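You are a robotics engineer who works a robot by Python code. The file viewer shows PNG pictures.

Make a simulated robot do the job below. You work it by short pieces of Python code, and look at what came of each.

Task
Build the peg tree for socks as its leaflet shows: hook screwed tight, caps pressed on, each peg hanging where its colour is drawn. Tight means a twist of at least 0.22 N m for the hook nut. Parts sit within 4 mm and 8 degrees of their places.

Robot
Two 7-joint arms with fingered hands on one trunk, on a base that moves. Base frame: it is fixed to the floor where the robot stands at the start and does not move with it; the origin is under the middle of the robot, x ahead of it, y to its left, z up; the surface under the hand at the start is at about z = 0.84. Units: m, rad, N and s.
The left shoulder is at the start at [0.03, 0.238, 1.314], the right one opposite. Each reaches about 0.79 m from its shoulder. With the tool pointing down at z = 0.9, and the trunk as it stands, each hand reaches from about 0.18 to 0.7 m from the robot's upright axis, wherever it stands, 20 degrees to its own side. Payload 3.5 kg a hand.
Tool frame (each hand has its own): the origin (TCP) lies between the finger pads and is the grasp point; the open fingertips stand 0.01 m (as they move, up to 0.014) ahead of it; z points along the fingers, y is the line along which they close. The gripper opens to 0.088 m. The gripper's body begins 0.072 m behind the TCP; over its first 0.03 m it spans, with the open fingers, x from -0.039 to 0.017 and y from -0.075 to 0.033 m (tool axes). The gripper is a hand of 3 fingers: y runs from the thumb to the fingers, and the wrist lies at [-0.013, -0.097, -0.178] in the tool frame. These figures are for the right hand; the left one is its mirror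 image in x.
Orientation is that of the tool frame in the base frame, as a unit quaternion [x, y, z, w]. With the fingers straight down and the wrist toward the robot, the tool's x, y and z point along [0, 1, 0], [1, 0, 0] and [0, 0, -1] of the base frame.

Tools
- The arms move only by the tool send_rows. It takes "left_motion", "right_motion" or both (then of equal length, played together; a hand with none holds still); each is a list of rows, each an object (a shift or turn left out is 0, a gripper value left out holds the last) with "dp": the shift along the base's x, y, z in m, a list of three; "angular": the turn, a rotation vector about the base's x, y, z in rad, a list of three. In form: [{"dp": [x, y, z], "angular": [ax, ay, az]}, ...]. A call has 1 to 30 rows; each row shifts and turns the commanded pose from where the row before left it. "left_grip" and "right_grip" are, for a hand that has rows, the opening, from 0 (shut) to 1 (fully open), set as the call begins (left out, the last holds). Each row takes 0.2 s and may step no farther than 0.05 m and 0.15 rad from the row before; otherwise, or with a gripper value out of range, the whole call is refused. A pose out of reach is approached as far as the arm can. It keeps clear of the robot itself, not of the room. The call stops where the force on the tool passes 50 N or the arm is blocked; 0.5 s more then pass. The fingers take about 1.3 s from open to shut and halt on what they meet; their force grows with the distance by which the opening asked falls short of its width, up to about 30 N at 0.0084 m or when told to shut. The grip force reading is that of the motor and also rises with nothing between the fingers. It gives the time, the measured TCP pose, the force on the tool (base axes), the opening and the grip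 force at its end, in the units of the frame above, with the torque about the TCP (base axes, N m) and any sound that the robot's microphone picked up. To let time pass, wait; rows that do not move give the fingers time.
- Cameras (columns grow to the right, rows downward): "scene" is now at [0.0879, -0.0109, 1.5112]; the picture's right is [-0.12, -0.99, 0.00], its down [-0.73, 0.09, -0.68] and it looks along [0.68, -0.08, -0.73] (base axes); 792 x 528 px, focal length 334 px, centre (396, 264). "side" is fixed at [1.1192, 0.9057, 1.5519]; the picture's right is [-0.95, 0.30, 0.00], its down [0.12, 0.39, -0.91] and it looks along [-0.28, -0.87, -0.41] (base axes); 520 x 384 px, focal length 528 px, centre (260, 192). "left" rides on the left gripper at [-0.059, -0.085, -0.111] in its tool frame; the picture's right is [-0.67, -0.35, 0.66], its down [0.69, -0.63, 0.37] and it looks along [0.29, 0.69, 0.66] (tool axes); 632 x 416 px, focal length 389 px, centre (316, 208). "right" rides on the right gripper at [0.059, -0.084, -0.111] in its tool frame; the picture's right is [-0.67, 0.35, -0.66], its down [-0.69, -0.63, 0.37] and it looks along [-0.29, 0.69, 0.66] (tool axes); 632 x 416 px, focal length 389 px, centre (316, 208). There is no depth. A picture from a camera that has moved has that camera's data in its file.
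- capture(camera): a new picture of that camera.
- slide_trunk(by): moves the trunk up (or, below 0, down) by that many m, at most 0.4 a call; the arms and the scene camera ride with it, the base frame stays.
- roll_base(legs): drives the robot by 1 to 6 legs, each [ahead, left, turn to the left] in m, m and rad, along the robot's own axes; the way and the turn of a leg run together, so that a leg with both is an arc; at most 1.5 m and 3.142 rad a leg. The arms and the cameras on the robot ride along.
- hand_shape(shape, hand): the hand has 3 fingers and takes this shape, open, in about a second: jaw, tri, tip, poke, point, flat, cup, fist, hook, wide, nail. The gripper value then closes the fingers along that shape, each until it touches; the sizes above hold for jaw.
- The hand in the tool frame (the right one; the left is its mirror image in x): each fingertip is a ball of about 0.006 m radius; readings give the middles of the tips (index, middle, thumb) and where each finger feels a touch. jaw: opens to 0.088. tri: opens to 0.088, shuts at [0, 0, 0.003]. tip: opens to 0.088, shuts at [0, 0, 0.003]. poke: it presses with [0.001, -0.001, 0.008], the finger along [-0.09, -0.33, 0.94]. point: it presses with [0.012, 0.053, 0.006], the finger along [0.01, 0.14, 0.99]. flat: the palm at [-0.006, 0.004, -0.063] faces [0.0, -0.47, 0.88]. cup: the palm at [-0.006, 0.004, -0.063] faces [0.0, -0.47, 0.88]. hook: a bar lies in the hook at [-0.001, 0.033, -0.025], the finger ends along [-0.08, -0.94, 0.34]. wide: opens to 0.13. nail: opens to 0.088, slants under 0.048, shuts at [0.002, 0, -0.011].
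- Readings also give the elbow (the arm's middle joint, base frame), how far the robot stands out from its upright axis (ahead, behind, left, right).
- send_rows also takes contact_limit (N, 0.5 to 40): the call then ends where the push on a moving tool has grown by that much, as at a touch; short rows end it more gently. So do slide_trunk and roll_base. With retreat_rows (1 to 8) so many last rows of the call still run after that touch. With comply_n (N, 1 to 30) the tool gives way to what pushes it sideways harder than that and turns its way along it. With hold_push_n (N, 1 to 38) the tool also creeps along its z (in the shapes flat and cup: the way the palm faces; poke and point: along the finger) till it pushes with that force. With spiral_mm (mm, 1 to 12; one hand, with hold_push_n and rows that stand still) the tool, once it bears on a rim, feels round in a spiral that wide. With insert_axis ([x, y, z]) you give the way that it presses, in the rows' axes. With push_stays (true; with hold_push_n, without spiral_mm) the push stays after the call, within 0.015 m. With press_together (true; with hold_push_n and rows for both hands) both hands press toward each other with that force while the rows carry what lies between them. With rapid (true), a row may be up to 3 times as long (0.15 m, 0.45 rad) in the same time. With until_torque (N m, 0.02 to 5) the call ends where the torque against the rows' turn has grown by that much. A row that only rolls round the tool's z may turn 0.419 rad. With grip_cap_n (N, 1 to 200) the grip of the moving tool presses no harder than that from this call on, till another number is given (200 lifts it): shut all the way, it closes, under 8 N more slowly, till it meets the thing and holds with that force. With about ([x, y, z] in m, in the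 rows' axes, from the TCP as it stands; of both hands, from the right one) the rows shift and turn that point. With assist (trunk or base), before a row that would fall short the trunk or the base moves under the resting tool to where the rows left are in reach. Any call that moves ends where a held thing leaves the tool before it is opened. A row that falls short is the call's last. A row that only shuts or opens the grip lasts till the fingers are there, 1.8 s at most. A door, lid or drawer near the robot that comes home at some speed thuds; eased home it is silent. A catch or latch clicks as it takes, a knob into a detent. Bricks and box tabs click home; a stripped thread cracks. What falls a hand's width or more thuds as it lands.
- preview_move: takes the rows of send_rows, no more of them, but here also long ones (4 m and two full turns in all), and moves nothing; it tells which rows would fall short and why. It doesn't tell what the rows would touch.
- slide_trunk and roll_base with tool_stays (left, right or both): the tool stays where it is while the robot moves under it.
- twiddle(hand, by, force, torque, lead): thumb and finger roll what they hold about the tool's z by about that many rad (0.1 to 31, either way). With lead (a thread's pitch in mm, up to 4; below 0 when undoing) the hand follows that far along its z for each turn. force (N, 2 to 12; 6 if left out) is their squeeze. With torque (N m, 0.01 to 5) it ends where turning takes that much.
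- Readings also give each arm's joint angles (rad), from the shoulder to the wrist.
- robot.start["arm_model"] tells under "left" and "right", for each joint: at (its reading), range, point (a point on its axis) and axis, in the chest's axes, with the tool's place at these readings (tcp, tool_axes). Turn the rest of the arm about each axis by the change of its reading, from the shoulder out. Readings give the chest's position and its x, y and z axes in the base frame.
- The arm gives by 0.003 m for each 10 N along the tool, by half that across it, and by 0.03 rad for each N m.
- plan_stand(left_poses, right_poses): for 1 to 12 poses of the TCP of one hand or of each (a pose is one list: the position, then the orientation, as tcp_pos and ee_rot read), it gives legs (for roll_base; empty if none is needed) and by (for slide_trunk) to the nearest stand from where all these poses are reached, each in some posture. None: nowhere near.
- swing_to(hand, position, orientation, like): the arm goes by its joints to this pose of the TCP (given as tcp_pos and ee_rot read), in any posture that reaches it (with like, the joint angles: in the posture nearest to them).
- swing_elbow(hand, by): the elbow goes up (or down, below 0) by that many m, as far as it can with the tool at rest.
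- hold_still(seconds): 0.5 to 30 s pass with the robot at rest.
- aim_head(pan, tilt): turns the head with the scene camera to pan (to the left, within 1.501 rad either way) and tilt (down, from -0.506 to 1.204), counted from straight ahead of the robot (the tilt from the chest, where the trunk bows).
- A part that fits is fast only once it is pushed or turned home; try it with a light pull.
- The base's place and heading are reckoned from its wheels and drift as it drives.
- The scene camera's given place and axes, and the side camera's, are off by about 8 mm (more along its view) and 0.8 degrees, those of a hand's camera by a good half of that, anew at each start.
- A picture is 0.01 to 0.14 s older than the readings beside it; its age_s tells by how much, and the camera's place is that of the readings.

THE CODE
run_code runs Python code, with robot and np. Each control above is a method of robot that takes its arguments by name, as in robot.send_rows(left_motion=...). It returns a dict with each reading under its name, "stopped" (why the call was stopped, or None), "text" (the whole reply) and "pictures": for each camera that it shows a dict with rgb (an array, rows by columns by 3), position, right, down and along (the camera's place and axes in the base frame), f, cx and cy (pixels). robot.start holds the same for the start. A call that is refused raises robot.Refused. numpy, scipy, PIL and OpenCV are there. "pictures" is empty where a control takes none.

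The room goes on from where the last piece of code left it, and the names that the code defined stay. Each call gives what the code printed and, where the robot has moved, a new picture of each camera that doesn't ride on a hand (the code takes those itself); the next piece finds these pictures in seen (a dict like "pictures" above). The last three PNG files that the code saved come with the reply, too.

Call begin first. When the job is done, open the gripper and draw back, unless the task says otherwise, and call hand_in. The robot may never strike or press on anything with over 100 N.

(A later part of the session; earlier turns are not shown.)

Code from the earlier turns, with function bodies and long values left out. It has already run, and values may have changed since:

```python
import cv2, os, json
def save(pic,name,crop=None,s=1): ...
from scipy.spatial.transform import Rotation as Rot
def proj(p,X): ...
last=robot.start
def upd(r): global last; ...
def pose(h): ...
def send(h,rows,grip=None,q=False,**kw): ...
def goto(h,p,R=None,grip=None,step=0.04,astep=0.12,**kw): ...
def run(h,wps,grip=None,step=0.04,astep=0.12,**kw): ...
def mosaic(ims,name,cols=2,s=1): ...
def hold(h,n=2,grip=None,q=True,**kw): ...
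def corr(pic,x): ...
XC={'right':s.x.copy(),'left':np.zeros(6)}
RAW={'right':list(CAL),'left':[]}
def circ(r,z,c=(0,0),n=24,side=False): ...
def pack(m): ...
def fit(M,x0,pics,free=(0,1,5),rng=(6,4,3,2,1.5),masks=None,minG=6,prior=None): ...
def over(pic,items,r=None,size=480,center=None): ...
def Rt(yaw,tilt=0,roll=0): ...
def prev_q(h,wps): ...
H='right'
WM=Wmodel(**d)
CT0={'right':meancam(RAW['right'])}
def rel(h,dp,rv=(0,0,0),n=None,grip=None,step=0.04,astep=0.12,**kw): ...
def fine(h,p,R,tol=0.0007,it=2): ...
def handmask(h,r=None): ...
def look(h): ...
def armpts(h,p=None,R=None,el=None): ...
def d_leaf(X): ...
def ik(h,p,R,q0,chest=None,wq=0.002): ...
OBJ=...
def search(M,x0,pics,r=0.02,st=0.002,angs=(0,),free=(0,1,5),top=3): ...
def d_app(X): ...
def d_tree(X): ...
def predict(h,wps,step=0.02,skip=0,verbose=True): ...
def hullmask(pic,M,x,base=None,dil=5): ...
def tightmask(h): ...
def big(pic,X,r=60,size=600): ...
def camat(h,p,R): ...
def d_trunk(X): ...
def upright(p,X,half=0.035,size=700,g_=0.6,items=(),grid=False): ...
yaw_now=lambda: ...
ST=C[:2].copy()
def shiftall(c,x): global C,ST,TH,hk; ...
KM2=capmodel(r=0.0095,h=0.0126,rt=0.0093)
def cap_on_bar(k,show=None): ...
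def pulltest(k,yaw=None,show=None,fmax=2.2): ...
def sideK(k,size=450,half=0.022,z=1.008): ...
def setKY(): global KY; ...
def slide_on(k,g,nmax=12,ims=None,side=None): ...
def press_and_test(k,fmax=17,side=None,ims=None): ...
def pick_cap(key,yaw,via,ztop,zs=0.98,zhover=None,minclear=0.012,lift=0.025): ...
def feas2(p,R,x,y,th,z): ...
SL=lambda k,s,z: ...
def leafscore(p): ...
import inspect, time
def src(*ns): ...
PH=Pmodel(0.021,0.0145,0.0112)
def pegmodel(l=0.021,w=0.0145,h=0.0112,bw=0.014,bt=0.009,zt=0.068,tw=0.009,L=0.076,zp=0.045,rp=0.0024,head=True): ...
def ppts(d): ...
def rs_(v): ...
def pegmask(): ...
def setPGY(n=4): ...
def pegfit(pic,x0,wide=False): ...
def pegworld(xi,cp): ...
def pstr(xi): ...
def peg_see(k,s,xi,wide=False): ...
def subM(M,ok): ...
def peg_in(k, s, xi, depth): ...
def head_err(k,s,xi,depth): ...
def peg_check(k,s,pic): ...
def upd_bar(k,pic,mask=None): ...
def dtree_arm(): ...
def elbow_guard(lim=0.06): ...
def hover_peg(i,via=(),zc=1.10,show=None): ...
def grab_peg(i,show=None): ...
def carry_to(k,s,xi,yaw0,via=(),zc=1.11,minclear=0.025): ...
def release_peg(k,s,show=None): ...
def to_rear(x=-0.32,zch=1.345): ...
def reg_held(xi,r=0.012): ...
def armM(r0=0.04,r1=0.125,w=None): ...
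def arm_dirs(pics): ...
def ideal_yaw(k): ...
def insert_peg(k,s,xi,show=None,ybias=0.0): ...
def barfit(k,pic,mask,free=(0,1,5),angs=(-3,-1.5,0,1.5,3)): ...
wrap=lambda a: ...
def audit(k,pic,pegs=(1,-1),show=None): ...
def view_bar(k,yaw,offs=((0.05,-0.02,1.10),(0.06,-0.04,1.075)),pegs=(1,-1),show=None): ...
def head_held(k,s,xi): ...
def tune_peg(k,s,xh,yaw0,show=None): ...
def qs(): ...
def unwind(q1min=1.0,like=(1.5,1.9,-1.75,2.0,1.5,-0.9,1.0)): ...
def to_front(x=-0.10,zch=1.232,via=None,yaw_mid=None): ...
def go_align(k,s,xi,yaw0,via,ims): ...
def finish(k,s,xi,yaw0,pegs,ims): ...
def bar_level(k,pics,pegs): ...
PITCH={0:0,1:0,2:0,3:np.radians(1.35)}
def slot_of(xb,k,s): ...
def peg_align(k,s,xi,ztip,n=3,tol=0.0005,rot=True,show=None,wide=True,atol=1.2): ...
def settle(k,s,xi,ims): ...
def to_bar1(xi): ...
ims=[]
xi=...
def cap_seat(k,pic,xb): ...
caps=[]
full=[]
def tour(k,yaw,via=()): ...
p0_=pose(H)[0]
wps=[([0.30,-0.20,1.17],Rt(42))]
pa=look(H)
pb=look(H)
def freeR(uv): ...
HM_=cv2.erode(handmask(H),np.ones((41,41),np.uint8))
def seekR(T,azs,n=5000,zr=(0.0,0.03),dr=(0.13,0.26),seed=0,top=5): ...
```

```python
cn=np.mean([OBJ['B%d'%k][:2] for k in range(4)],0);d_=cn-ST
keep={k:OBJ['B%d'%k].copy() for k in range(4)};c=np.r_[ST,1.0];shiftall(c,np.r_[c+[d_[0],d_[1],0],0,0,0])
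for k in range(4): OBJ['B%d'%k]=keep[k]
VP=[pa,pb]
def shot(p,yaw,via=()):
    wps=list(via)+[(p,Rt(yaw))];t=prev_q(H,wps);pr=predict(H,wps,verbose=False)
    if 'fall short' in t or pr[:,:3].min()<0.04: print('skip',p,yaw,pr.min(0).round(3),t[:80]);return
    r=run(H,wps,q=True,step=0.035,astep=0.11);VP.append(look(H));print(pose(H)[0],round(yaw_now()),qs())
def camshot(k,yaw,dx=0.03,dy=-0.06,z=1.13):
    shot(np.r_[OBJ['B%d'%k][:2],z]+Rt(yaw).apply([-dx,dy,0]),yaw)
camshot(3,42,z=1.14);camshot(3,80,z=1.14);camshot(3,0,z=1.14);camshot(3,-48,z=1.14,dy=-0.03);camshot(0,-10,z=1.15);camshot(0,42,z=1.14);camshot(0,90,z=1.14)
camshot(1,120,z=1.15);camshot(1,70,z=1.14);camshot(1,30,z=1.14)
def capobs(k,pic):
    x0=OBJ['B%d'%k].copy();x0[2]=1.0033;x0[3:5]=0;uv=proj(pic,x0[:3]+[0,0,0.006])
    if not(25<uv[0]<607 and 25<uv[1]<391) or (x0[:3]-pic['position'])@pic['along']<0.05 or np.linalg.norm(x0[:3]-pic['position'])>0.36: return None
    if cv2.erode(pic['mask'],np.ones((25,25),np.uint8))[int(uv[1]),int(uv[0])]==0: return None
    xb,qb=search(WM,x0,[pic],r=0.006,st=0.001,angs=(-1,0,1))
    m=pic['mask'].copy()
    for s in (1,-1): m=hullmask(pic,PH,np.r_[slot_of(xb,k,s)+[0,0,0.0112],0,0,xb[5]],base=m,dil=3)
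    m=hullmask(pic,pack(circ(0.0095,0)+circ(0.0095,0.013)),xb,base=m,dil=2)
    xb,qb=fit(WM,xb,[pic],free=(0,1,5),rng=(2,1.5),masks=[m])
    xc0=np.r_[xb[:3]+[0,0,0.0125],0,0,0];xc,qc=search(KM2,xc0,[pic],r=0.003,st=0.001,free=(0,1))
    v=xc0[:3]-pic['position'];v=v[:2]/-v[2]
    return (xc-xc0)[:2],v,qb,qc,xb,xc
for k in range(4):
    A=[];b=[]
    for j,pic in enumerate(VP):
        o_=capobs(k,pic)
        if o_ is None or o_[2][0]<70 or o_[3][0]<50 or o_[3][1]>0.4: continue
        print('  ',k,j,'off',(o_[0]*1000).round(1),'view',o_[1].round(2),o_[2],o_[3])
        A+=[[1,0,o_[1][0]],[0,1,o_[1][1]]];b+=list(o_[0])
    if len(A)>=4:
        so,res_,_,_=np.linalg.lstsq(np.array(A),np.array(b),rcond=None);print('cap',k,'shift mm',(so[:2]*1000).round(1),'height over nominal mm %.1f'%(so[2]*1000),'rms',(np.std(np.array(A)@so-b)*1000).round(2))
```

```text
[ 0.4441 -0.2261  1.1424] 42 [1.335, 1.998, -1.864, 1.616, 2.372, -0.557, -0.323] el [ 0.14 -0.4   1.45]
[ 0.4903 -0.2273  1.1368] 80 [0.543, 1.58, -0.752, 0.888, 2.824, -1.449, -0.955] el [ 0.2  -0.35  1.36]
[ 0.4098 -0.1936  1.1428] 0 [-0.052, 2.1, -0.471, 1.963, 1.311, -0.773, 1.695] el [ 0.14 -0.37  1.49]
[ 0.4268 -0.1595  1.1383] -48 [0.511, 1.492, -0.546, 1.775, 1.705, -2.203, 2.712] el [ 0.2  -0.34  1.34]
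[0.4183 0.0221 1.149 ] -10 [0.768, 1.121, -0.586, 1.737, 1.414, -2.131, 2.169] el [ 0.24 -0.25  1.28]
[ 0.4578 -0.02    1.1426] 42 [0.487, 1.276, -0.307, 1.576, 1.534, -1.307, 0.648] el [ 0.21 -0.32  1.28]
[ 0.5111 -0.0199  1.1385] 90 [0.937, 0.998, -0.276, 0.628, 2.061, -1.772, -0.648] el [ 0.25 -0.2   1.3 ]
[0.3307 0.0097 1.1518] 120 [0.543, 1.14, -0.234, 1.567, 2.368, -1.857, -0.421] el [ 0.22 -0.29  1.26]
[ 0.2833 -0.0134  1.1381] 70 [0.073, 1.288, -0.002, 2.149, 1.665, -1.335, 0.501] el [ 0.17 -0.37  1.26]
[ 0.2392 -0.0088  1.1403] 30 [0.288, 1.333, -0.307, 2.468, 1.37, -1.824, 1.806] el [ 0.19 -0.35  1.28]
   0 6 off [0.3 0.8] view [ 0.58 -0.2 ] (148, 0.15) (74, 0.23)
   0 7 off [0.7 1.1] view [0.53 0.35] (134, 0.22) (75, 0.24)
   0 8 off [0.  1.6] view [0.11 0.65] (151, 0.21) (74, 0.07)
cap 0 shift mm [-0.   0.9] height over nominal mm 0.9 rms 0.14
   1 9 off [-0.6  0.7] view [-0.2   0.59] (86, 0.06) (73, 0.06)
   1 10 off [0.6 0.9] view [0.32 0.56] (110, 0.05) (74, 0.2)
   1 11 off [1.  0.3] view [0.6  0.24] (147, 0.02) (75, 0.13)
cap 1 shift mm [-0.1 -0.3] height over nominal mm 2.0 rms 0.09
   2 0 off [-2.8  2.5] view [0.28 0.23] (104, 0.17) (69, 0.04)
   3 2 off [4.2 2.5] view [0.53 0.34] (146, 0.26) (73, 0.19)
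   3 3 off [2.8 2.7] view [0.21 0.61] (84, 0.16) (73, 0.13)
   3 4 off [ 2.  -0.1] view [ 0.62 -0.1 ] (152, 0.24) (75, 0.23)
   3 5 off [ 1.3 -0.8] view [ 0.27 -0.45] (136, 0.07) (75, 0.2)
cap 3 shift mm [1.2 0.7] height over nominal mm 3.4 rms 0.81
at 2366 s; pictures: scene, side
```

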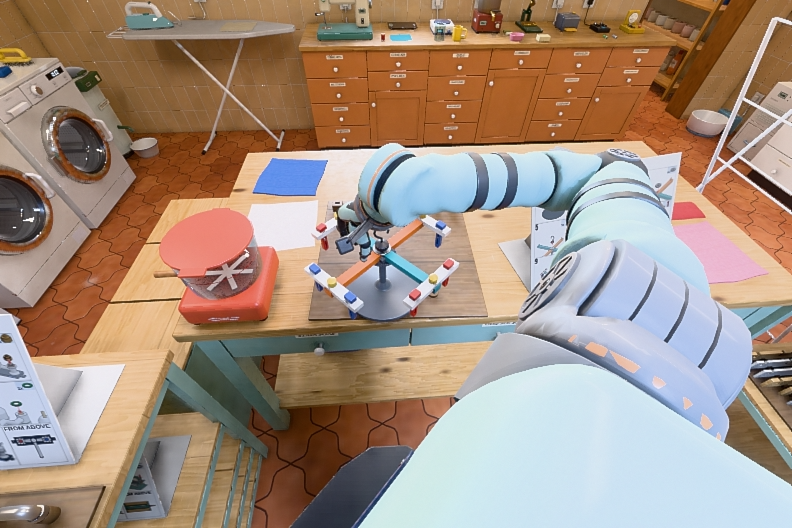

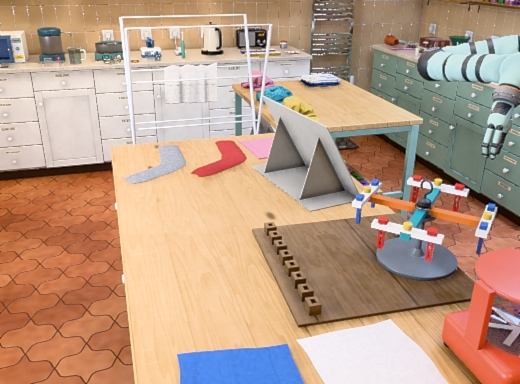

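```python
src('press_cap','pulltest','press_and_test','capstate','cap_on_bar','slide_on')
print(len(RAW['left']),len(RAW['right']))
ims=[]
for j in range(max(0,len(RAW['left'])-12),len(RAW['left'])):
    p=corr(RAW['left'][j],XC['left']);print(j,p['position'].round(3));ims.append(cv2.resize(p['rgb'],(395,260),interpolation=cv2.INTER_AREA))
mosaic(ims,'a.png',4)
```

```text
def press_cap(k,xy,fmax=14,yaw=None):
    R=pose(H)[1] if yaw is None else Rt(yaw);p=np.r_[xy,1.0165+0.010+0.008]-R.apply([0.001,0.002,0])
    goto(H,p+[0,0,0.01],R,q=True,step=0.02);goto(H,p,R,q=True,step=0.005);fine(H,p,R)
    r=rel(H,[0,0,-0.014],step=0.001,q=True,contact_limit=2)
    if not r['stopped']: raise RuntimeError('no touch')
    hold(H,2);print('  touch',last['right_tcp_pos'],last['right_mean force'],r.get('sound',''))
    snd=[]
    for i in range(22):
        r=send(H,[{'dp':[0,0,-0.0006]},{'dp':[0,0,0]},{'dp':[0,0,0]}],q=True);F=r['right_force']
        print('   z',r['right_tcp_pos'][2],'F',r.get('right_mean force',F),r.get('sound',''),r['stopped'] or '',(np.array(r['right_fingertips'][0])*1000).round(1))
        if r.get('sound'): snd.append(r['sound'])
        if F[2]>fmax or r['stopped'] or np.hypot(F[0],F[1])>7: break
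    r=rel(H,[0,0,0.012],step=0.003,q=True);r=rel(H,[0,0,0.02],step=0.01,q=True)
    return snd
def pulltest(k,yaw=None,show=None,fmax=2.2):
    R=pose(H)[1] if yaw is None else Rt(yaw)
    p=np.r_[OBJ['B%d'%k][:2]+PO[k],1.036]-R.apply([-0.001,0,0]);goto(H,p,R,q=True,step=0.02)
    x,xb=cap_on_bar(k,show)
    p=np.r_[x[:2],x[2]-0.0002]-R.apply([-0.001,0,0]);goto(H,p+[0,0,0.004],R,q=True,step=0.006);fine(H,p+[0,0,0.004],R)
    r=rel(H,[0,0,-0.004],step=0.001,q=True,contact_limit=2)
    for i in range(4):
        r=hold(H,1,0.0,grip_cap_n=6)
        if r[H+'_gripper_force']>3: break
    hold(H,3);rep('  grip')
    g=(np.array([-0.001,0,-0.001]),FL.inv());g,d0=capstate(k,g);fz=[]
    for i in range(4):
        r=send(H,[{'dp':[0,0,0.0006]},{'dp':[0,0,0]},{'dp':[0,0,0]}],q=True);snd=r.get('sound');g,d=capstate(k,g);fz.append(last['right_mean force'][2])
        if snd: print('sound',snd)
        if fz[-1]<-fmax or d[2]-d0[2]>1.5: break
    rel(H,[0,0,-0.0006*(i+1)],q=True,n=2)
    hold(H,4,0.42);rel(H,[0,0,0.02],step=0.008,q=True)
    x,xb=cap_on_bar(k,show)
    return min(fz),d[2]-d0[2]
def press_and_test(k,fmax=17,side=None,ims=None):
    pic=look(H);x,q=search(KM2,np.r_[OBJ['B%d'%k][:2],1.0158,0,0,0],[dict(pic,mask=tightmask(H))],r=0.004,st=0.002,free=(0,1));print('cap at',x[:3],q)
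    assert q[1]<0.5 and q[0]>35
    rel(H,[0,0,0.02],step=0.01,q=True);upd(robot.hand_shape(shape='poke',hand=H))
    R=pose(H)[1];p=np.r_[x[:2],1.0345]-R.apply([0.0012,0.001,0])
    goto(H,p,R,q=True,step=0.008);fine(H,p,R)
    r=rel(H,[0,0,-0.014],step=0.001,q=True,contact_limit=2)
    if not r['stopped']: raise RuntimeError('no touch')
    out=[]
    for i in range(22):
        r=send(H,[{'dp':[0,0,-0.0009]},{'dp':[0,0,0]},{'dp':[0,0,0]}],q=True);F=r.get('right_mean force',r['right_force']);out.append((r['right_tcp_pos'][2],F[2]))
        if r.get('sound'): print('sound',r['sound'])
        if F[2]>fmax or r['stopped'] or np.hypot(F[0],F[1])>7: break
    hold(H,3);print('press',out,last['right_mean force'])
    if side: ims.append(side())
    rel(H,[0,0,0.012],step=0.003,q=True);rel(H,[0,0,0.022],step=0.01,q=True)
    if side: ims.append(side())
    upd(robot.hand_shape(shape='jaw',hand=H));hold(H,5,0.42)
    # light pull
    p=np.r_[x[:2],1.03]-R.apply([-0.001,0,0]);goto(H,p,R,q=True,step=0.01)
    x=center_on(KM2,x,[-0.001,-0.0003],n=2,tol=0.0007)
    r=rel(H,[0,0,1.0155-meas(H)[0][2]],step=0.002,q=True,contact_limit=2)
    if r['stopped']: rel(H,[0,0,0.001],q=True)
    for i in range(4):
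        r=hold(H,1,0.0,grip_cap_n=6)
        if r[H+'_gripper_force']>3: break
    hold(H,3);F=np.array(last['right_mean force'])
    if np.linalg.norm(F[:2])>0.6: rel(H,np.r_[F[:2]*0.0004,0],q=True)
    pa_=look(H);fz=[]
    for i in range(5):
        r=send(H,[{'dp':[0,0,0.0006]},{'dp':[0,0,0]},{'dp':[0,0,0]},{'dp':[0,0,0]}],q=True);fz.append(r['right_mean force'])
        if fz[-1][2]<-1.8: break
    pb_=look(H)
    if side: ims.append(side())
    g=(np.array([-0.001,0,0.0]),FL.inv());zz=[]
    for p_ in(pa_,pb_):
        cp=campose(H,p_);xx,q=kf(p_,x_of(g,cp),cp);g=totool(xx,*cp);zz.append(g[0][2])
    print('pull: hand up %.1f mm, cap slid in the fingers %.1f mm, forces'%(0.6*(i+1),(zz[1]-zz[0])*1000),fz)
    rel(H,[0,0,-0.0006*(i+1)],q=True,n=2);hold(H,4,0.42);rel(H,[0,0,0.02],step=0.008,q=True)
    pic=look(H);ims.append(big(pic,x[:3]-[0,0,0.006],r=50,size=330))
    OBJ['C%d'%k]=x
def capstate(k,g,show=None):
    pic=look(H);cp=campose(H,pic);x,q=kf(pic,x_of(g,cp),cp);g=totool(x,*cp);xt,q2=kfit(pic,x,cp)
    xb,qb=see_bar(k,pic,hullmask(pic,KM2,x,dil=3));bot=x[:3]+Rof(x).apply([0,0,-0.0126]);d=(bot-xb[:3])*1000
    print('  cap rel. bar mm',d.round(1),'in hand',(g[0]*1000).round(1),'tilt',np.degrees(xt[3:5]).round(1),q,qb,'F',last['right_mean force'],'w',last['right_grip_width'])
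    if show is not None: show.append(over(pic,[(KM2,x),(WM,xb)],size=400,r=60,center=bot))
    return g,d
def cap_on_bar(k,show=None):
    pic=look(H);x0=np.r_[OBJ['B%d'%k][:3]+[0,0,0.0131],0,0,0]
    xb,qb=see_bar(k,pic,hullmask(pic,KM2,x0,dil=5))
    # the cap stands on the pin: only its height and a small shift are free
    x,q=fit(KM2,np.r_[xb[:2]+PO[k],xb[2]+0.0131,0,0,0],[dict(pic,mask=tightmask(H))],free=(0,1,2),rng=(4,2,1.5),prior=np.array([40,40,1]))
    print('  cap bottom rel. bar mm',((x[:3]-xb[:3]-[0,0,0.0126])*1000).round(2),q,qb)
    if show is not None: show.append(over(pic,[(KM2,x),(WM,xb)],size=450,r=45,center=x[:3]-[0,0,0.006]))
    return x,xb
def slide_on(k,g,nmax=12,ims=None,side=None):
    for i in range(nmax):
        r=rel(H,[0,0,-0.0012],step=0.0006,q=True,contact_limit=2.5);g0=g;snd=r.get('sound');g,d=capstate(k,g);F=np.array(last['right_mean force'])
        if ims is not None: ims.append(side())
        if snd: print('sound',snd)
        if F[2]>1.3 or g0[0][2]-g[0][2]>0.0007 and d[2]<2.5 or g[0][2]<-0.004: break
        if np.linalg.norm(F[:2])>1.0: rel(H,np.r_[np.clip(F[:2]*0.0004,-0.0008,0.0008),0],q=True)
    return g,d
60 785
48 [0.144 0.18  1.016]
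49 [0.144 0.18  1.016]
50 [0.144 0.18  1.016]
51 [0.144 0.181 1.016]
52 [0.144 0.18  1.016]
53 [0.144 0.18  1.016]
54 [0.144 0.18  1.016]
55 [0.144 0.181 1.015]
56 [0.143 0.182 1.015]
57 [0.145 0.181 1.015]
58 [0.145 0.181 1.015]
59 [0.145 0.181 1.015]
at 2366 s; pictures: a.png
```

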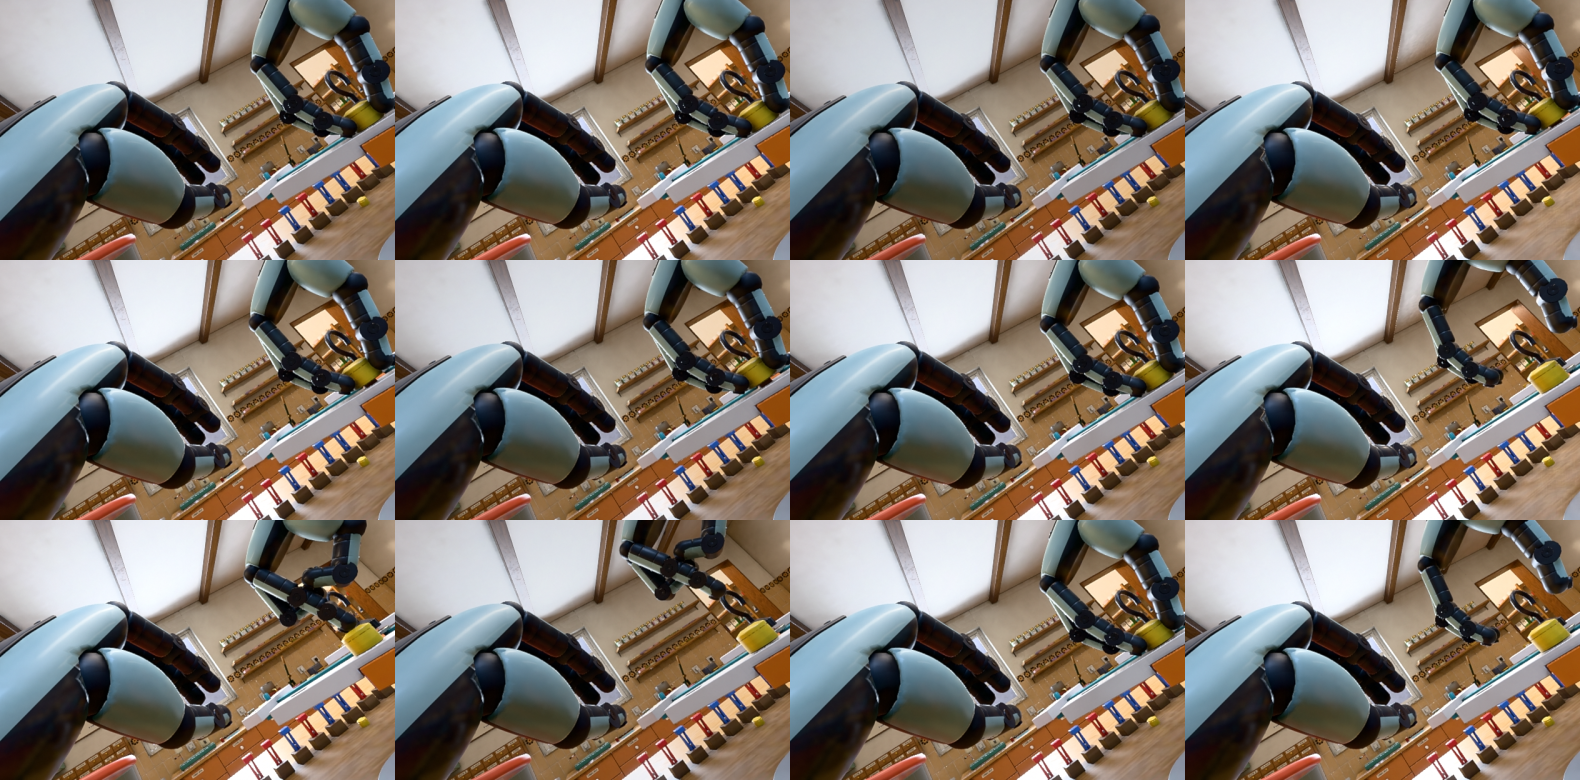

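```python
ims=[]
for j in (55,56,57,59):
    p=corr(RAW['left'][j],XC['left']);ims.append(upright(p,np.r_[0.279,0.045,1.008],half=0.024,size=400,g_=0.8))
mosaic(ims,'a.png',4)
GM=np.zeros((416,632),np.uint8)+255;cv2.fillPoly(GM,[np.array([(270,230),(300,180),(410,110),(500,110),(632,190),(632,416),(235,416),(235,290)],np.int32)],0)
def capobs2(k,pic,r=0.012):
    x0=OBJ['B%d'%k].copy();x0[2]=1.0033;x0[3:5]=0;uv=proj(pic,x0[:3]+[0,0,0.006])
    if not(30<uv[0]<600 and 30<uv[1]<385) or (x0[:3]-pic['position'])@pic['along']<0.05 or np.linalg.norm(x0[:3]-pic['position'])>0.36: return None
    if GMe[int(uv[1]),int(uv[0])]==0: return None
    c=pic['rgb'][max(0,int(uv[1])-25):int(uv[1])+25,max(0,int(uv[0])-25):int(uv[0])+25].astype(int)
    if ((c[...,0]>170)&(c[...,1]>150)&(c[...,1]-c[...,2]>75)).sum()<150: return None
    xb,qb=search(WM,x0,[pic],r=r,st=0.0015,angs=(-1.5,0,1.5))
    m=hullmask(pic,pack(circ(0.0095,0)+circ(0.0095,0.013)),xb,dil=2)
    xb,qb=fit(WM,xb,[pic],free=(0,1,5),rng=(2,1.5),masks=[m])
    xc0=np.r_[xb[:3]+[0,0,0.0125],0,0,0];xc,qc=search(KM2,xc0,[pic],r=0.003,st=0.001,free=(0,1))
    v=xc0[:3]-pic['position'];v=v[:2]/-v[2]
    return (xc-xc0)[:2],v,qb,qc,xb,xc
GMe=cv2.erode(GM,np.ones((31,31),np.uint8))
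t0=time.time()
for k in (1,3,2):
    lastp=None
    for j in range(330,len(RAW[H])):
        raw=RAW[H][j]
        if lastp is not None and np.linalg.norm(raw['position']-lastp)<0.015: continue
        pic=corr(raw,XC[H]);pic['mask']=GM;o_=capobs2(k,pic)
        if o_ is None: continue
        lastp=raw['position']
        if o_[2][0]<70 or o_[3][0]<50 or o_[3][1]>0.4: continue
        print(k,j,'off',(o_[0]*1000).round(1),'view',o_[1].round(2),'along/|v| %.1f'%(1000*o_[0]@o_[1]/(o_[1]@o_[1])),o_[2],o_[3])
        if time.time()-t0>100: break
```

```text
1 581 off [0.9 0.5] view [0.77 0.95] along/|v| 0.8 (187, 0.17) (76, 0.23)
1 585 off [1.5 1. ] view [0.88 1.09] along/|v| 1.2 (181, 0.23) (76, 0.22)
1 591 off [1.6 1.2] view [1.03 1.29] along/|v| 1.2 (181, 0.05) (76, 0.24)
1 712 off [0.  0.2] view [0.01 0.59] along/|v| 0.4 (169, 0.25) (72, 0.19)
1 713 off [-0.2  0.4] view [-0.23  0.51] along/|v| 0.9 (120, 0.25) (74, 0.2)
1 732 off [-0.8 -0. ] view [-0.45  0.45] along/|v| 0.9 (121, 0.25) (74, 0.21)
1 743 off [0.3 0.6] view [0.  0.6] along/|v| 1.1 (143, 0.24) (72, 0.22)
1 745 off [-0.4 -0.1] view [-0.3   0.35] along/|v| 0.5 (114, 0.21) (70, 0.06)
1 748 off [-0.6 -0.1] view [-0.32  0.41] along/|v| 0.6 (99, 0.22) (72, 0.19)
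1 755 off [-0.1  0.3] view [-0.35  0.43] along/|v| 0.6 (87, 0.07) (72, 0.16)
1 763 off [-0.7  0.8] view [-0.43  0.46] along/|v| 1.7 (98, 0.24) (73, 0.24)
1 782 off [-0.6  0.7] view [-0.2   0.59] along/|v| 1.3 (86, 0.08) (74, 0.05)
1 783 off [0.5 0.9] view [0.32 0.56] along/|v| 1.6 (157, 0.14) (74, 0.23)
1 784 off [1.  0.3] view [0.6  0.24] along/|v| 1.6 (197, 0.08) (74, 0.03)
3 598 off [ 0.7 -0.3] view [ 0.29 -0.08] along/|v| 2.6 (130, 0.01) (72, 0.22)
3 652 off [ 0.6 -1. ] view [ 0.29 -0.34] along/|v| 2.5 (153, 0.01) (74, 0.17)
3 656 off [ 0.5 -1.1] view [ 0.31 -0.39] along/|v| 2.3 (143, 0.22) (75, 0.23)
3 661 off [ 0.9 -1. ] view [ 0.38 -0.47] along/|v| 2.2 (130, 0.24) (75, 0.22)
3 662 off [ 0.8 -1.1] view [ 0.41 -0.53] along/|v| 2.0 (116, 0.23) (74, 0.23)
3 664 off [ 1.1 -1.1] view [ 0.48 -0.62] along/|v| 1.9 (108, 0.26) (75, 0.24)
3 666 off [ 0.6 -1.1] view [ 0.4 -0.5] along/|v| 1.9 (123, 0.23) (75, 0.22)
3 667 off [ 0.4 -1.4] view [ 0.44 -0.46] along/|v| 2.1 (177, 0.25) (74, 0.25)
3 669 off [ 0.9 -1.4] view [ 0.59 -0.61] along/|v| 2.0 (185, 0.17) (74, 0.24)
3 701 off [ 1.8 -0.7] view [ 0.44 -0.46] along/|v| 2.7 (157, 0.07) (74, 0.24)
3 741 off [ 1.1 -0.5] view [ 0.33 -0.14] along/|v| 3.4 (120, 0.08) (73, 0.22)
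3 769 off [ 1.6 -0.9] view [ 0.44 -0.53] along/|v| 2.5 (147, 0.17) (76, 0.24)
3 775 off [4.  2.4] view [0.53 0.34] along/|v| 7.4 (176, 0.28) (73, 0.18)
3 776 off [2.9 2.7] view [0.21 0.61] along/|v| 5.4 (131, 0.22) (73, 0.04)
3 777 off [ 2.1 -0. ] view [ 0.62 -0.1 ] along/|v| 3.2 (184, 0.24) (75, 0.22)
3 778 off [ 1.3 -0.9] view [ 0.27 -0.45] along/|v| 2.7 (153, 0.11) (75, 0.19)
2 580 off [0.8 0.2] view [ 0.48 -0.  ] along/|v| 1.7 (163, 0.02) (73, 0.23)
2 606 off [-0.   0.1] view [0.4  0.06] along/|v| -0.0 (175, 0.05) (73, 0.19)
2 607 off [-0.   0.3] view [0.32 0.32] along/|v| 0.5 (160, 0.2) (73, 0.22)
2 608 off [ 0.3 -0. ] view [0.4  0.36] along/|v| 0.4 (153, 0.23) (73, 0.22)
2 623 off [-0.   0.5] view [0.49 0.41] along/|v| 0.5 (147, 0.21) (74, 0.22)
2 625 off [-0.1  0.4] view [0.52 0.45] along/|v| 0.3 (133, 0.15) (74, 0.25)
2 626 off [-1.9  2.5] view [0.58 0.48] along/|v| 0.1 (109, 0.18) (73, 0.26)
2 633 off [ 0.1 -0.4] view [0.42 0.36] along/|v| -0.3 (147, 0.18) (72, 0.21)
2 634 off [ 0.1 -0. ] view [0.54 0.52] along/|v| 0.1 (144, 0.24) (74, 0.25)
2 771 off [ 0.  -0.1] view [0.5  0.46] along/|v| -0.0 (155, 0.24) (74, 0.25)
2 773 off [-3.7  3.5] view [0.28 0.22] along/|v| -2.1 (141, 0.18) (70, 0.02)
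at 2366 s; pictures: a.png
```

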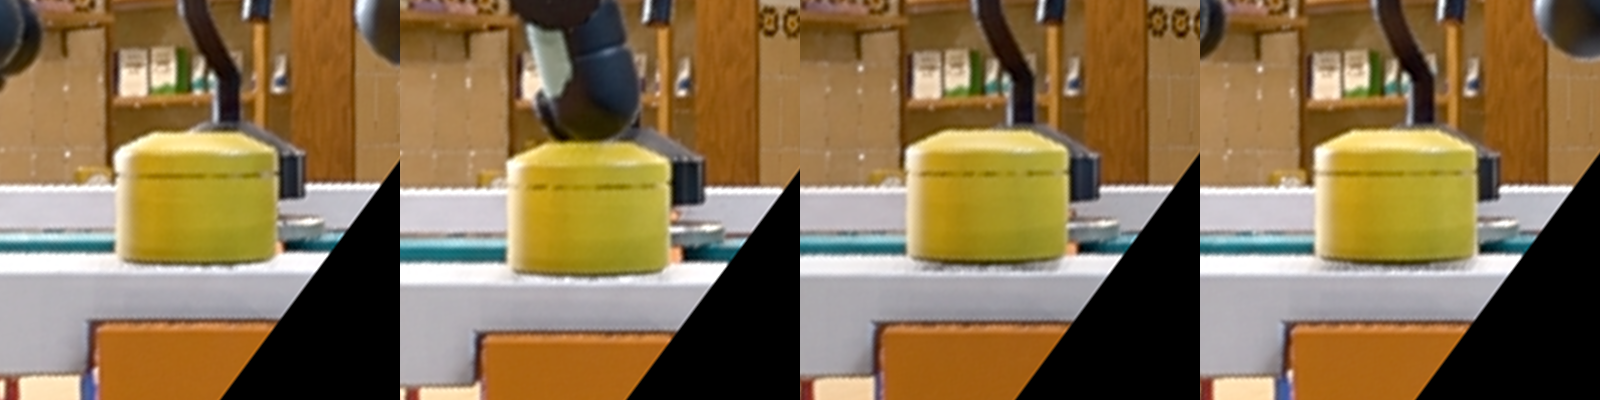

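```python
def cap_view(k,yaw,n=2):
    R=Rt(yaw);p_=np.r_[OBJ['B%d'%k][:2],1.085]+R.apply([-0.045,-0.045,0]);r=goto(H,p_,R,q=True,step=0.02);fine(H,p_,R);out=[]
    for j in range(n):
        pic=look(H);o_=capobs(k,pic);out.append(o_)
        print('   cap',k,'off',(o_[0]*1000).round(2),'view',o_[1].round(2),'as height %.2f'%(1000*o_[0]@o_[1]/(o_[1]@o_[1])),o_[2],o_[3],'square %.1f'%np.degrees(wrap(o_[4][5]-ideal_yaw(k))))
    return pic,out[-1]
def repress(k,yaw,fmax=17):
    pa,oa=cap_view(k,yaw);R=Rt(yaw);ims=[big(pa,oa[4][:3]+[0,0,0.004],r=45,size=520)]
    x=oa[5].copy();x[:2]=oa[4][:2]+oa[0]-0.0012*oa[1]
    p=np.r_[x[:2],1.06]-R.apply([0.0012,0.001,0]);goto(H,p,R,q=True,step=0.015)
    pic=look(H);x2,q=search(KM2,np.r_[x[:2],1.0170,0,0,0],[dict(pic,mask=tightmask(H))],r=0.003,st=0.001,free=(0,1));print('cap at',x[:2],x2[:2],q)
    if q[1]<0.5 and q[0]>35 and np.linalg.norm((x2-x)[:2])<0.003: x[:2]=0.5*(x[:2]+x2[:2])
    upd(robot.hand_shape(shape='poke',hand=H))
    p=np.r_[x[:2],1.0365]-R.apply([0.0012,0.001,0]);goto(H,p,R,q=True,step=0.006);fine(H,p,R)
    ims.append(big(look(H),np.r_[x[:2],1.016],r=70,size=520))
    r=rel(H,[0,0,-0.016],step=0.001,q=True,contact_limit=2)
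    if not r['stopped']: raise RuntimeError('no touch')
    out=[]
    for i in range(22):
        r=send(H,[{'dp':[0,0,-0.0009]},{'dp':[0,0,0]},{'dp':[0,0,0]}],q=True);F=r.get('right_mean force',r['right_force']);out.append((r['right_tcp_pos'][2],np.round(F,1).tolist()))
        if r.get('sound'): print('sound',r['sound'])
        if F[2]>fmax or r['stopped'] or np.hypot(F[0],F[1])>6: break
    hold(H,3);print('press',out,last['right_mean force'])
    rel(H,[0,0,0.012],step=0.002,q=True);rel(H,[0,0,0.04],step=0.01,q=True)
    upd(robot.hand_shape(shape='jaw',hand=H));hold(H,5,0.3)
    pb,ob_=cap_view(k,yaw);ims.append(big(pb,ob_[4][:3]+[0,0,0.004],r=45,size=520))
    mosaic(ims,'a.png',3)
wps=[([0.27,-0.05,1.17],Rt(30)),([0.38,-0.17,1.16],Rt(-10)),([0.42,-0.17,1.13],Rt(-48))]
predict(H,wps);t=prev_q(H,wps);print(t[:100]);assert 'fall short' not in t
run(H,wps,q=True,step=0.035,astep=0.11);print(qs())
predict(H,[(np.r_[OBJ['B3'][:2],1.02],Rt(-48))],skip=3)
repress(3,-48)
```

```text
to [ 0.27 -0.05  1.17] tree 0.125 (0) leaf 0.318 app 0.260 margin 0.07 err 0.0000 elbow [ 0.16 -0.39  1.31]
  to [ 0.38 -0.17  1.16] tree 0.108 (0) leaf 0.251 app 0.291 margin 0.13 err 0.0000 elbow [ 0.14 -0.42  1.32]
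  to [ 0.42 -0.17  1.13] tree 0.105 (2) leaf 0.216 app 0.313 margin 0.28 err 0.0000 elbow [ 0.2  -0.35  1.3 ]
every row is in reach
right fingertips at the last pose, as now bent (base frame): [[0.436, -0.18, 1
[0.384, 1.471, -0.408, 1.813, 1.682, -2.234, 2.716] el [ 0.2  -0.36  1.32]
  to [ 0.469 -0.164  1.02 ] tree 0.049 (3) leaf 0.205 app 0.258 margin 0.33 err 0.0000 elbow [ 0.2  -0.31  1.24]
   cap 3 off [ 1.65 -1.01] view [ 0.46 -0.57] as height 2.49 (133, 0.01) (75, 0.24) square -0.4
   cap 3 off [ 1.63 -1.  ] view [ 0.46 -0.57] as height 2.46 (133, 0.17) (75, 0.23) square -0.4
cap at [ 0.4721 -0.1623] [ 0.472  -0.1629] (73, 0.1)
press [(1.0276, [-0.2, 0.2, 1.5]), (1.0275, [0.1, 0.2, 5.5]), (1.0274, [0.2, -0.2, 6.8]), (1.0273, [-0.6, -0.5, 7.2]), (1.0273, [-0.6, -0.9, 8.9]), (1.0275, [0.2, -0.5, 11.5]), (1.0272, [0.6, -0.9, 11.2]), (1.0271, [0.4, -0.8, 13.6]), (1.0275, [-0.5, -0.2, 14.2]), (1.0275, [0.0, -0.2, 16.6]), (1.0274, [1.3, -0.8, 19.0])] [0.82, -0.53, 18.51]
   cap 3 off [ 1.72 -0.9 ] view [ 0.47 -0.58] as height 2.37 (133, 0.17) (75, 0.25) square -0.3
   cap 3 off [ 1.74 -0.95] view [ 0.47 -0.58] as height 2.44 (133, 0.01) (75, 0.23) square -0.2
at 2401 s; pictures: scene, side, a.png
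```

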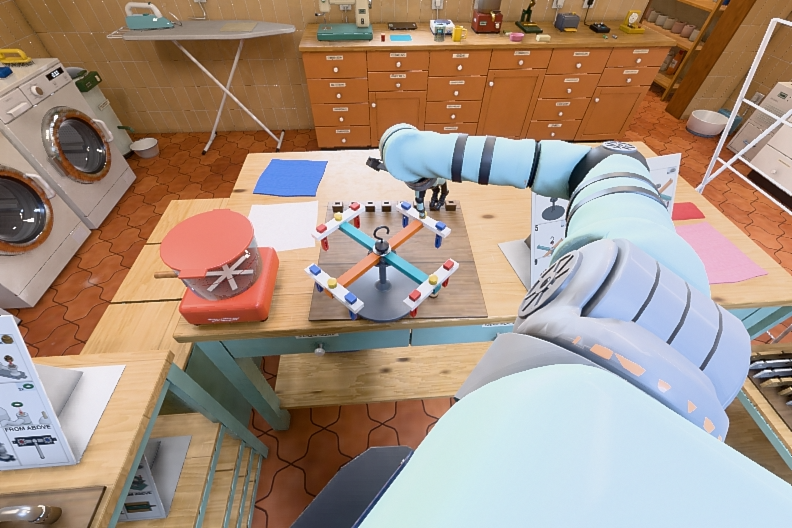

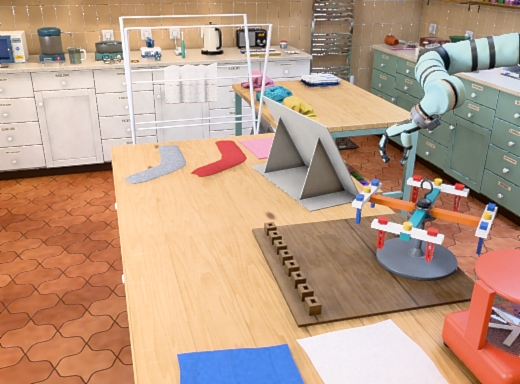

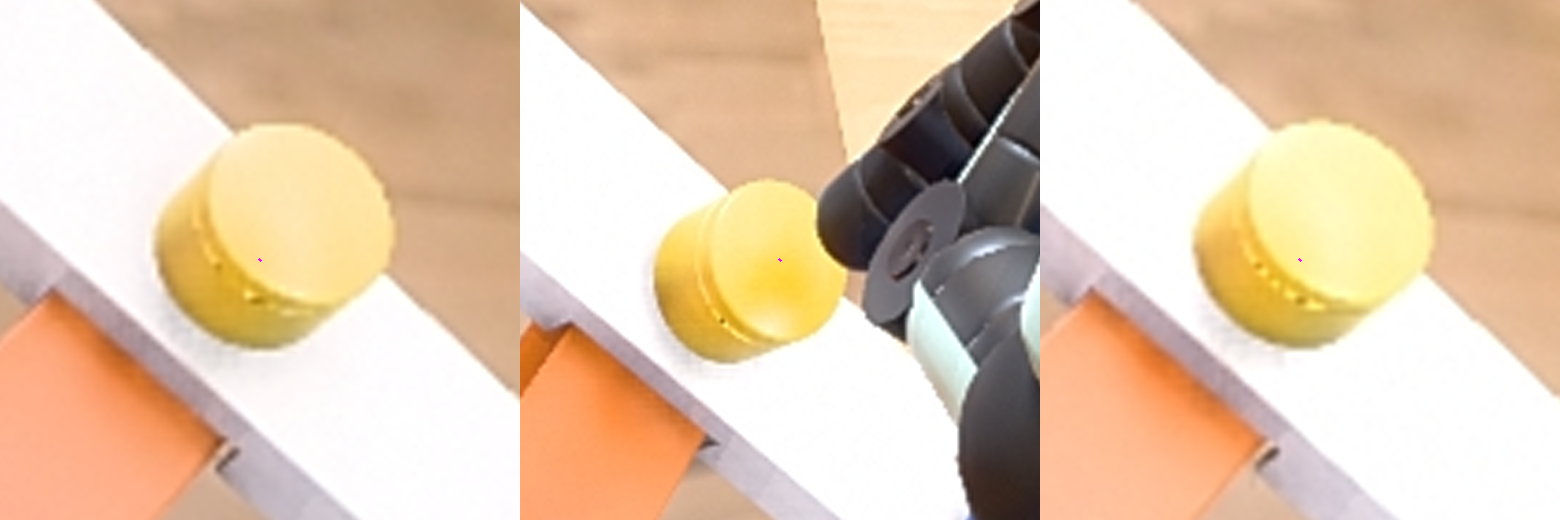

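```python
p0_=pose(H)[0]
wps=[([p0_[0],p0_[1],1.16],Rt(-48)),([0.40,-0.10,1.17],Rt(20)),([0.36,0.0,1.16],Rt(90)),([0.34,0.045,1.13],Rt(132))]
pr=predict(H,wps);t=prev_q(H,wps);print(t[:100]);assert 'fall short' not in t and pr[:,:3].min()>0.04
run(H,wps,q=True,step=0.035,astep=0.11);print(qs())
pr=predict(H,[(np.r_[OBJ['B1'][:2],1.085]+Rt(132).apply([-0.045,-0.045,0]),Rt(132)),(np.r_[OBJ['B1'][:2],1.06],Rt(132)),(np.r_[OBJ['B1'][:2],1.025],Rt(132))],skip=3);assert pr[:,:3].min()>0.035 and pr[:,3].min()>0.1
repress(1,132)
```

```text
to [ 0.405 -0.16   1.16 ] tree 0.082 (2) leaf 0.224 app 0.293 margin 0.18 err 0.0000 elbow [ 0.2  -0.35  1.34]
  to [ 0.4  -0.1   1.17] tree 0.120 (0) leaf 0.250 app 0.317 margin 0.39 err 0.0000 elbow [ 0.17 -0.39  1.29]
  to [0.36 0.   1.16] tree 0.108 (0) leaf 0.284 app 0.209 margin 0.56 err 0.0000 elbow [ 0.2  -0.31  1.24]
  to [0.34  0.045 1.13 ] tree 0.098 (2) leaf 0.283 app 0.172 margin 0.48 err 0.0000 elbow [ 0.23 -0.22  1.24]
every row is in reach
right fingertips at the last pose, as now bent (base frame): [[0.323, 0.056, 1
[0.688, 0.962, -0.288, 1.349, 2.395, -2.084, -0.531] el [ 0.23 -0.23  1.24]
  to [0.339 0.046 1.085] tree 0.094 (3) leaf 0.300 app 0.148 margin 0.52 err 0.0000 elbow [ 0.22 -0.22  1.22]
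  to [0.276 0.049 1.06 ] tree 0.088 (3) leaf 0.291 app 0.151 margin 0.61 err 0.0000 elbow [ 0.19 -0.25  1.19]
  to [0.276 0.049 1.025] tree 0.054 (3) leaf 0.295 app 0.158 margin 0.77 err 0.0000 elbow [ 0.18 -0.25  1.17]
   cap 1 off [-1.26  0.51] view [-0.45  0.6 ] as height 1.55 (78, 0.03) (73, 0.22) square 0.2
   cap 1 off [-1.24  0.5 ] view [-0.45  0.6 ] as height 1.53 (79, 0.05) (74, 0.2) square 0.2
cap at [0.2771 0.0504] [0.2766 0.0508] (73, 0.21)
press [(1.0274, [-0.0, 0.0, 1.6]), (1.0274, [-1.0, 1.0, 5.0]), (1.0248, [-0.3, 0.4, 1.2]), (1.0269, [0.3, -2.1, 4.0]), (1.0267, [1.7, -5.1, 8.9]), (1.0265, [3.0, -5.9, 10.8])] [5.11, -6.46, 12.63]
   cap 1 off [-0.92  0.94] view [-0.45  0.59] as height 1.76 (82, 0.24) (75, 0.24) square -0.3
   cap 1 off [-0.86  0.91] view [-0.45  0.6 ] as height 1.68 (89, 0.16) (74, 0.23) square -0.3
at 2436 s; pictures: scene, side, a.png
```

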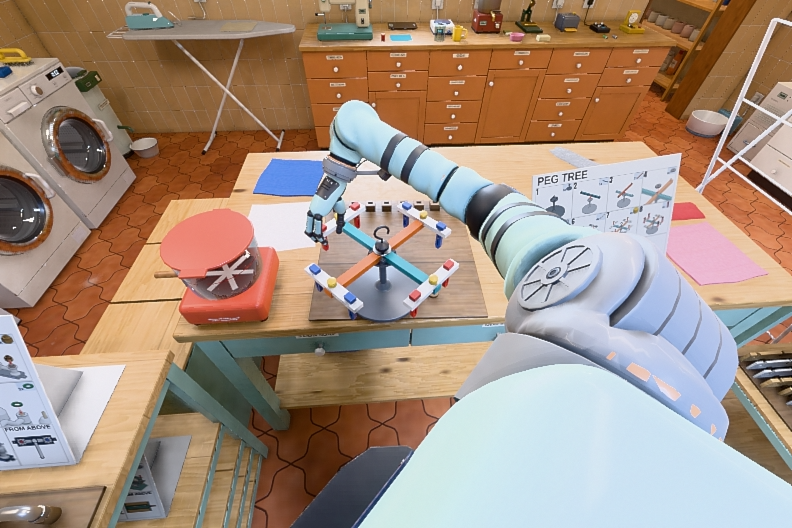

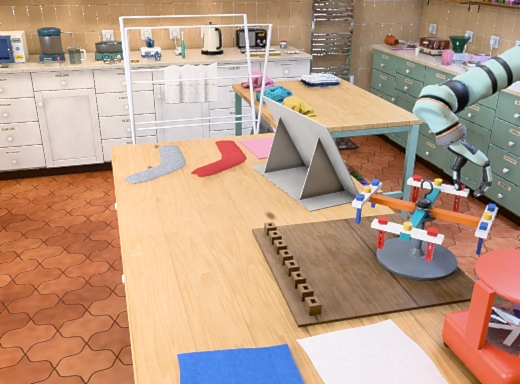

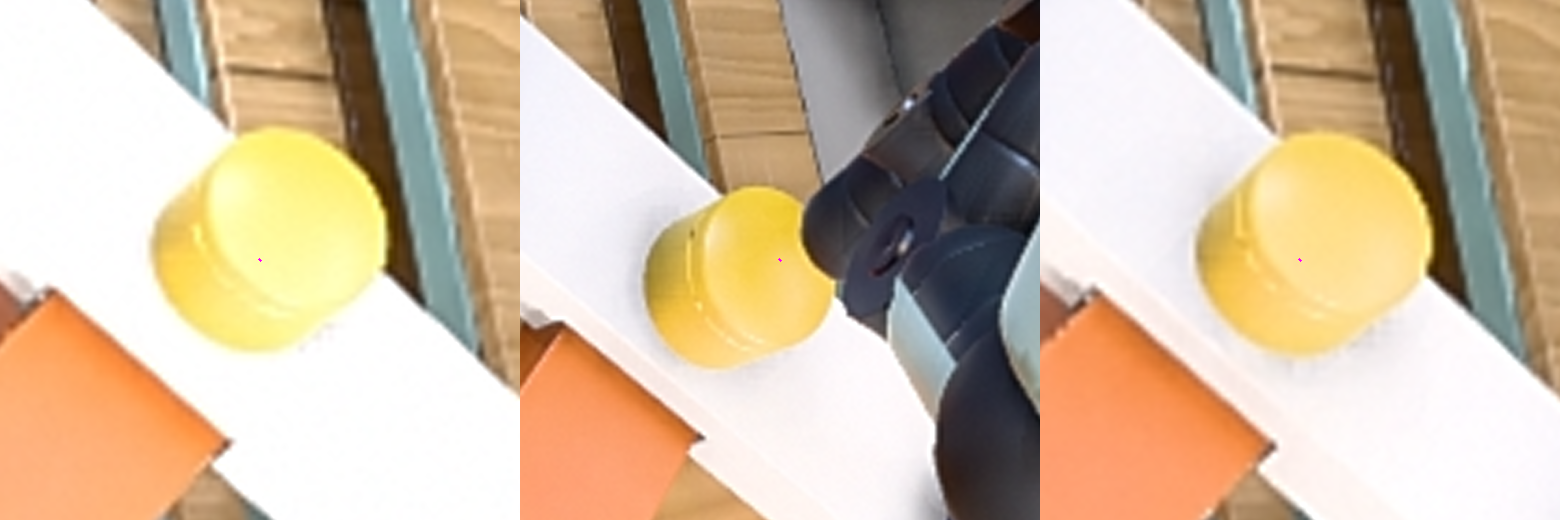

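```python
caps=[];full=[]
def tour2(k,yaw,via=()):
    R=Rt(yaw);wps=list(via)+[(np.r_[OBJ['B%d'%k][:2],1.10]+R.apply([-0.055,-0.04,0]),R)]
    t=prev_q(H,wps);pr=predict(H,wps,verbose=False)
    if 'fall short' in t or pr[:,:3].min()<0.035: print(k,'skip',t[:200],pr.round(3));return False
    run(H,wps,q=True,step=0.035,astep=0.11);pic=look(H)
    x0=OBJ['B%d'%k].copy();x0[3:5]=0;x,q=search(WM,x0,[pic],r=0.008,st=0.001,angs=(-1.5,0,1.5));print('bar',k,'moved',((x-x0)[:2]*1000).round(1),q);OBJ['B%d'%k]=x
    im=[];audit(k,pic,show=im);bar_level(k,[pic],(1,-1));full.append(cv2.resize(im[0],(650,650),interpolation=cv2.INTER_AREA));print(qs());return True
tour2(1,132)
p0_=pose(H)[0]
tour2(0,42,via=[([p0_[0],p0_[1],1.15],Rt(132)),([0.42,0.02,1.15],Rt(70)),([0.48,-0.02,1.13],Rt(42))])
p0_=pose(H)[0]
tour2(3,-48,via=[([p0_[0],p0_[1],1.14],Rt(42)),([0.44,-0.18,1.14],Rt(-48))])
p0_=pose(H)[0]
tour2(2,42,via=[([p0_[0],p0_[1],1.13],Rt(-48)),([0.30,-0.23,1.13],Rt(42))])
mosaic(full,'a.png',2)
ph=look(H);save(big(ph,np.r_[ST,1.01],r=70,size=700),'b.png')
```

```text
bar 1 moved [2.3 2.6] (117, 0.24)
bar 1 off square -0.3 deg [0.1 0.1] (95, 0.18)
   peg 1 off mm [-0.6 -0.6  0. ] turn -0.2 (67, 0.24) tilt [0.8 0.3] (55, 0.21)
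   peg -1 off mm [ 0.8 -0.6  0. ] turn -0.9 (64, 0.23) tilt [ 0.6 -0.3] (54, 0.24)
bar 1 z 1.0027 roll, pitch [-0.8  0.1] square -0.4 (102, 0.18)
[0.682, 0.899, -0.3, 1.281, 2.306, -2.032, -0.618] el [ 0.23 -0.22  1.23]
bar 0 moved [ 1.1 -0.3] (170, 0.11)
bar 0 off square 0.4 deg [ 0. -0.] (141, 0.06)
   peg 1 off mm [-0.3 -0.2  0. ] turn 3.2 (68, 0.23) tilt [0.7 0.3] (55, 0.28)
   peg -1 off mm [-0.3 -0.6  0. ] turn -1.3 (69, 0.28) tilt [ 0.8 -0. ] (53, 0.25)
bar 0 z 1.0033 roll, pitch [0.  0.2] square 0.3 (144, 0.03)
[0.468, 1.077, -0.178, 1.377, 1.428, -1.321, 0.44] el [ 0.21 -0.29  1.24]
bar 3 moved [0.1 1.7] (163, 0.12)
bar 3 off square -0.8 deg [-0. -0.] (134, 0.07)
   peg 1 off mm [0.5 0.5 0. ] turn 1.5 (67, 0.37) tilt [-0.7 -0.2] (54, 0.23)
   peg -1 off mm [-0.1 -0.4  0. ] turn -1.1 (69, 0.26) tilt [-0.5  0. ] (54, 0.22)
bar 3 z 1.0023 roll, pitch [ 0.7 -0.3] square -1.0 (135, 0.06)
[0.264, 1.361, -0.319, 1.848, 1.602, -2.292, 2.759] el [ 0.19 -0.36  1.29]
bar 2 moved [-4.7  2.3] (183, 0.21)
bar 2 off square -0.8 deg [ 0. -0.] (143, 0.24)
   peg 1 off mm [ 0.9 -1.   0. ] turn 1.0 (69, 0.3) tilt [ 0.6 -0.2] (55, 0.22)
   peg -1 off mm [ 0.5 -1.1  0. ] turn 1.3 (68, 0.22) tilt [0.5 0.3] (54, 0.26)
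bar 2 z 1.0028 roll, pitch [0.5 0. ] square -0.8 (145, 0.15)
[-0.721, 0.916, 0.723, 2.238, 1.573, -1.356, 0.398] el [-0.01 -0.47  1.22]
at 2452 s; pictures: scene, side, a.png, b.png
```

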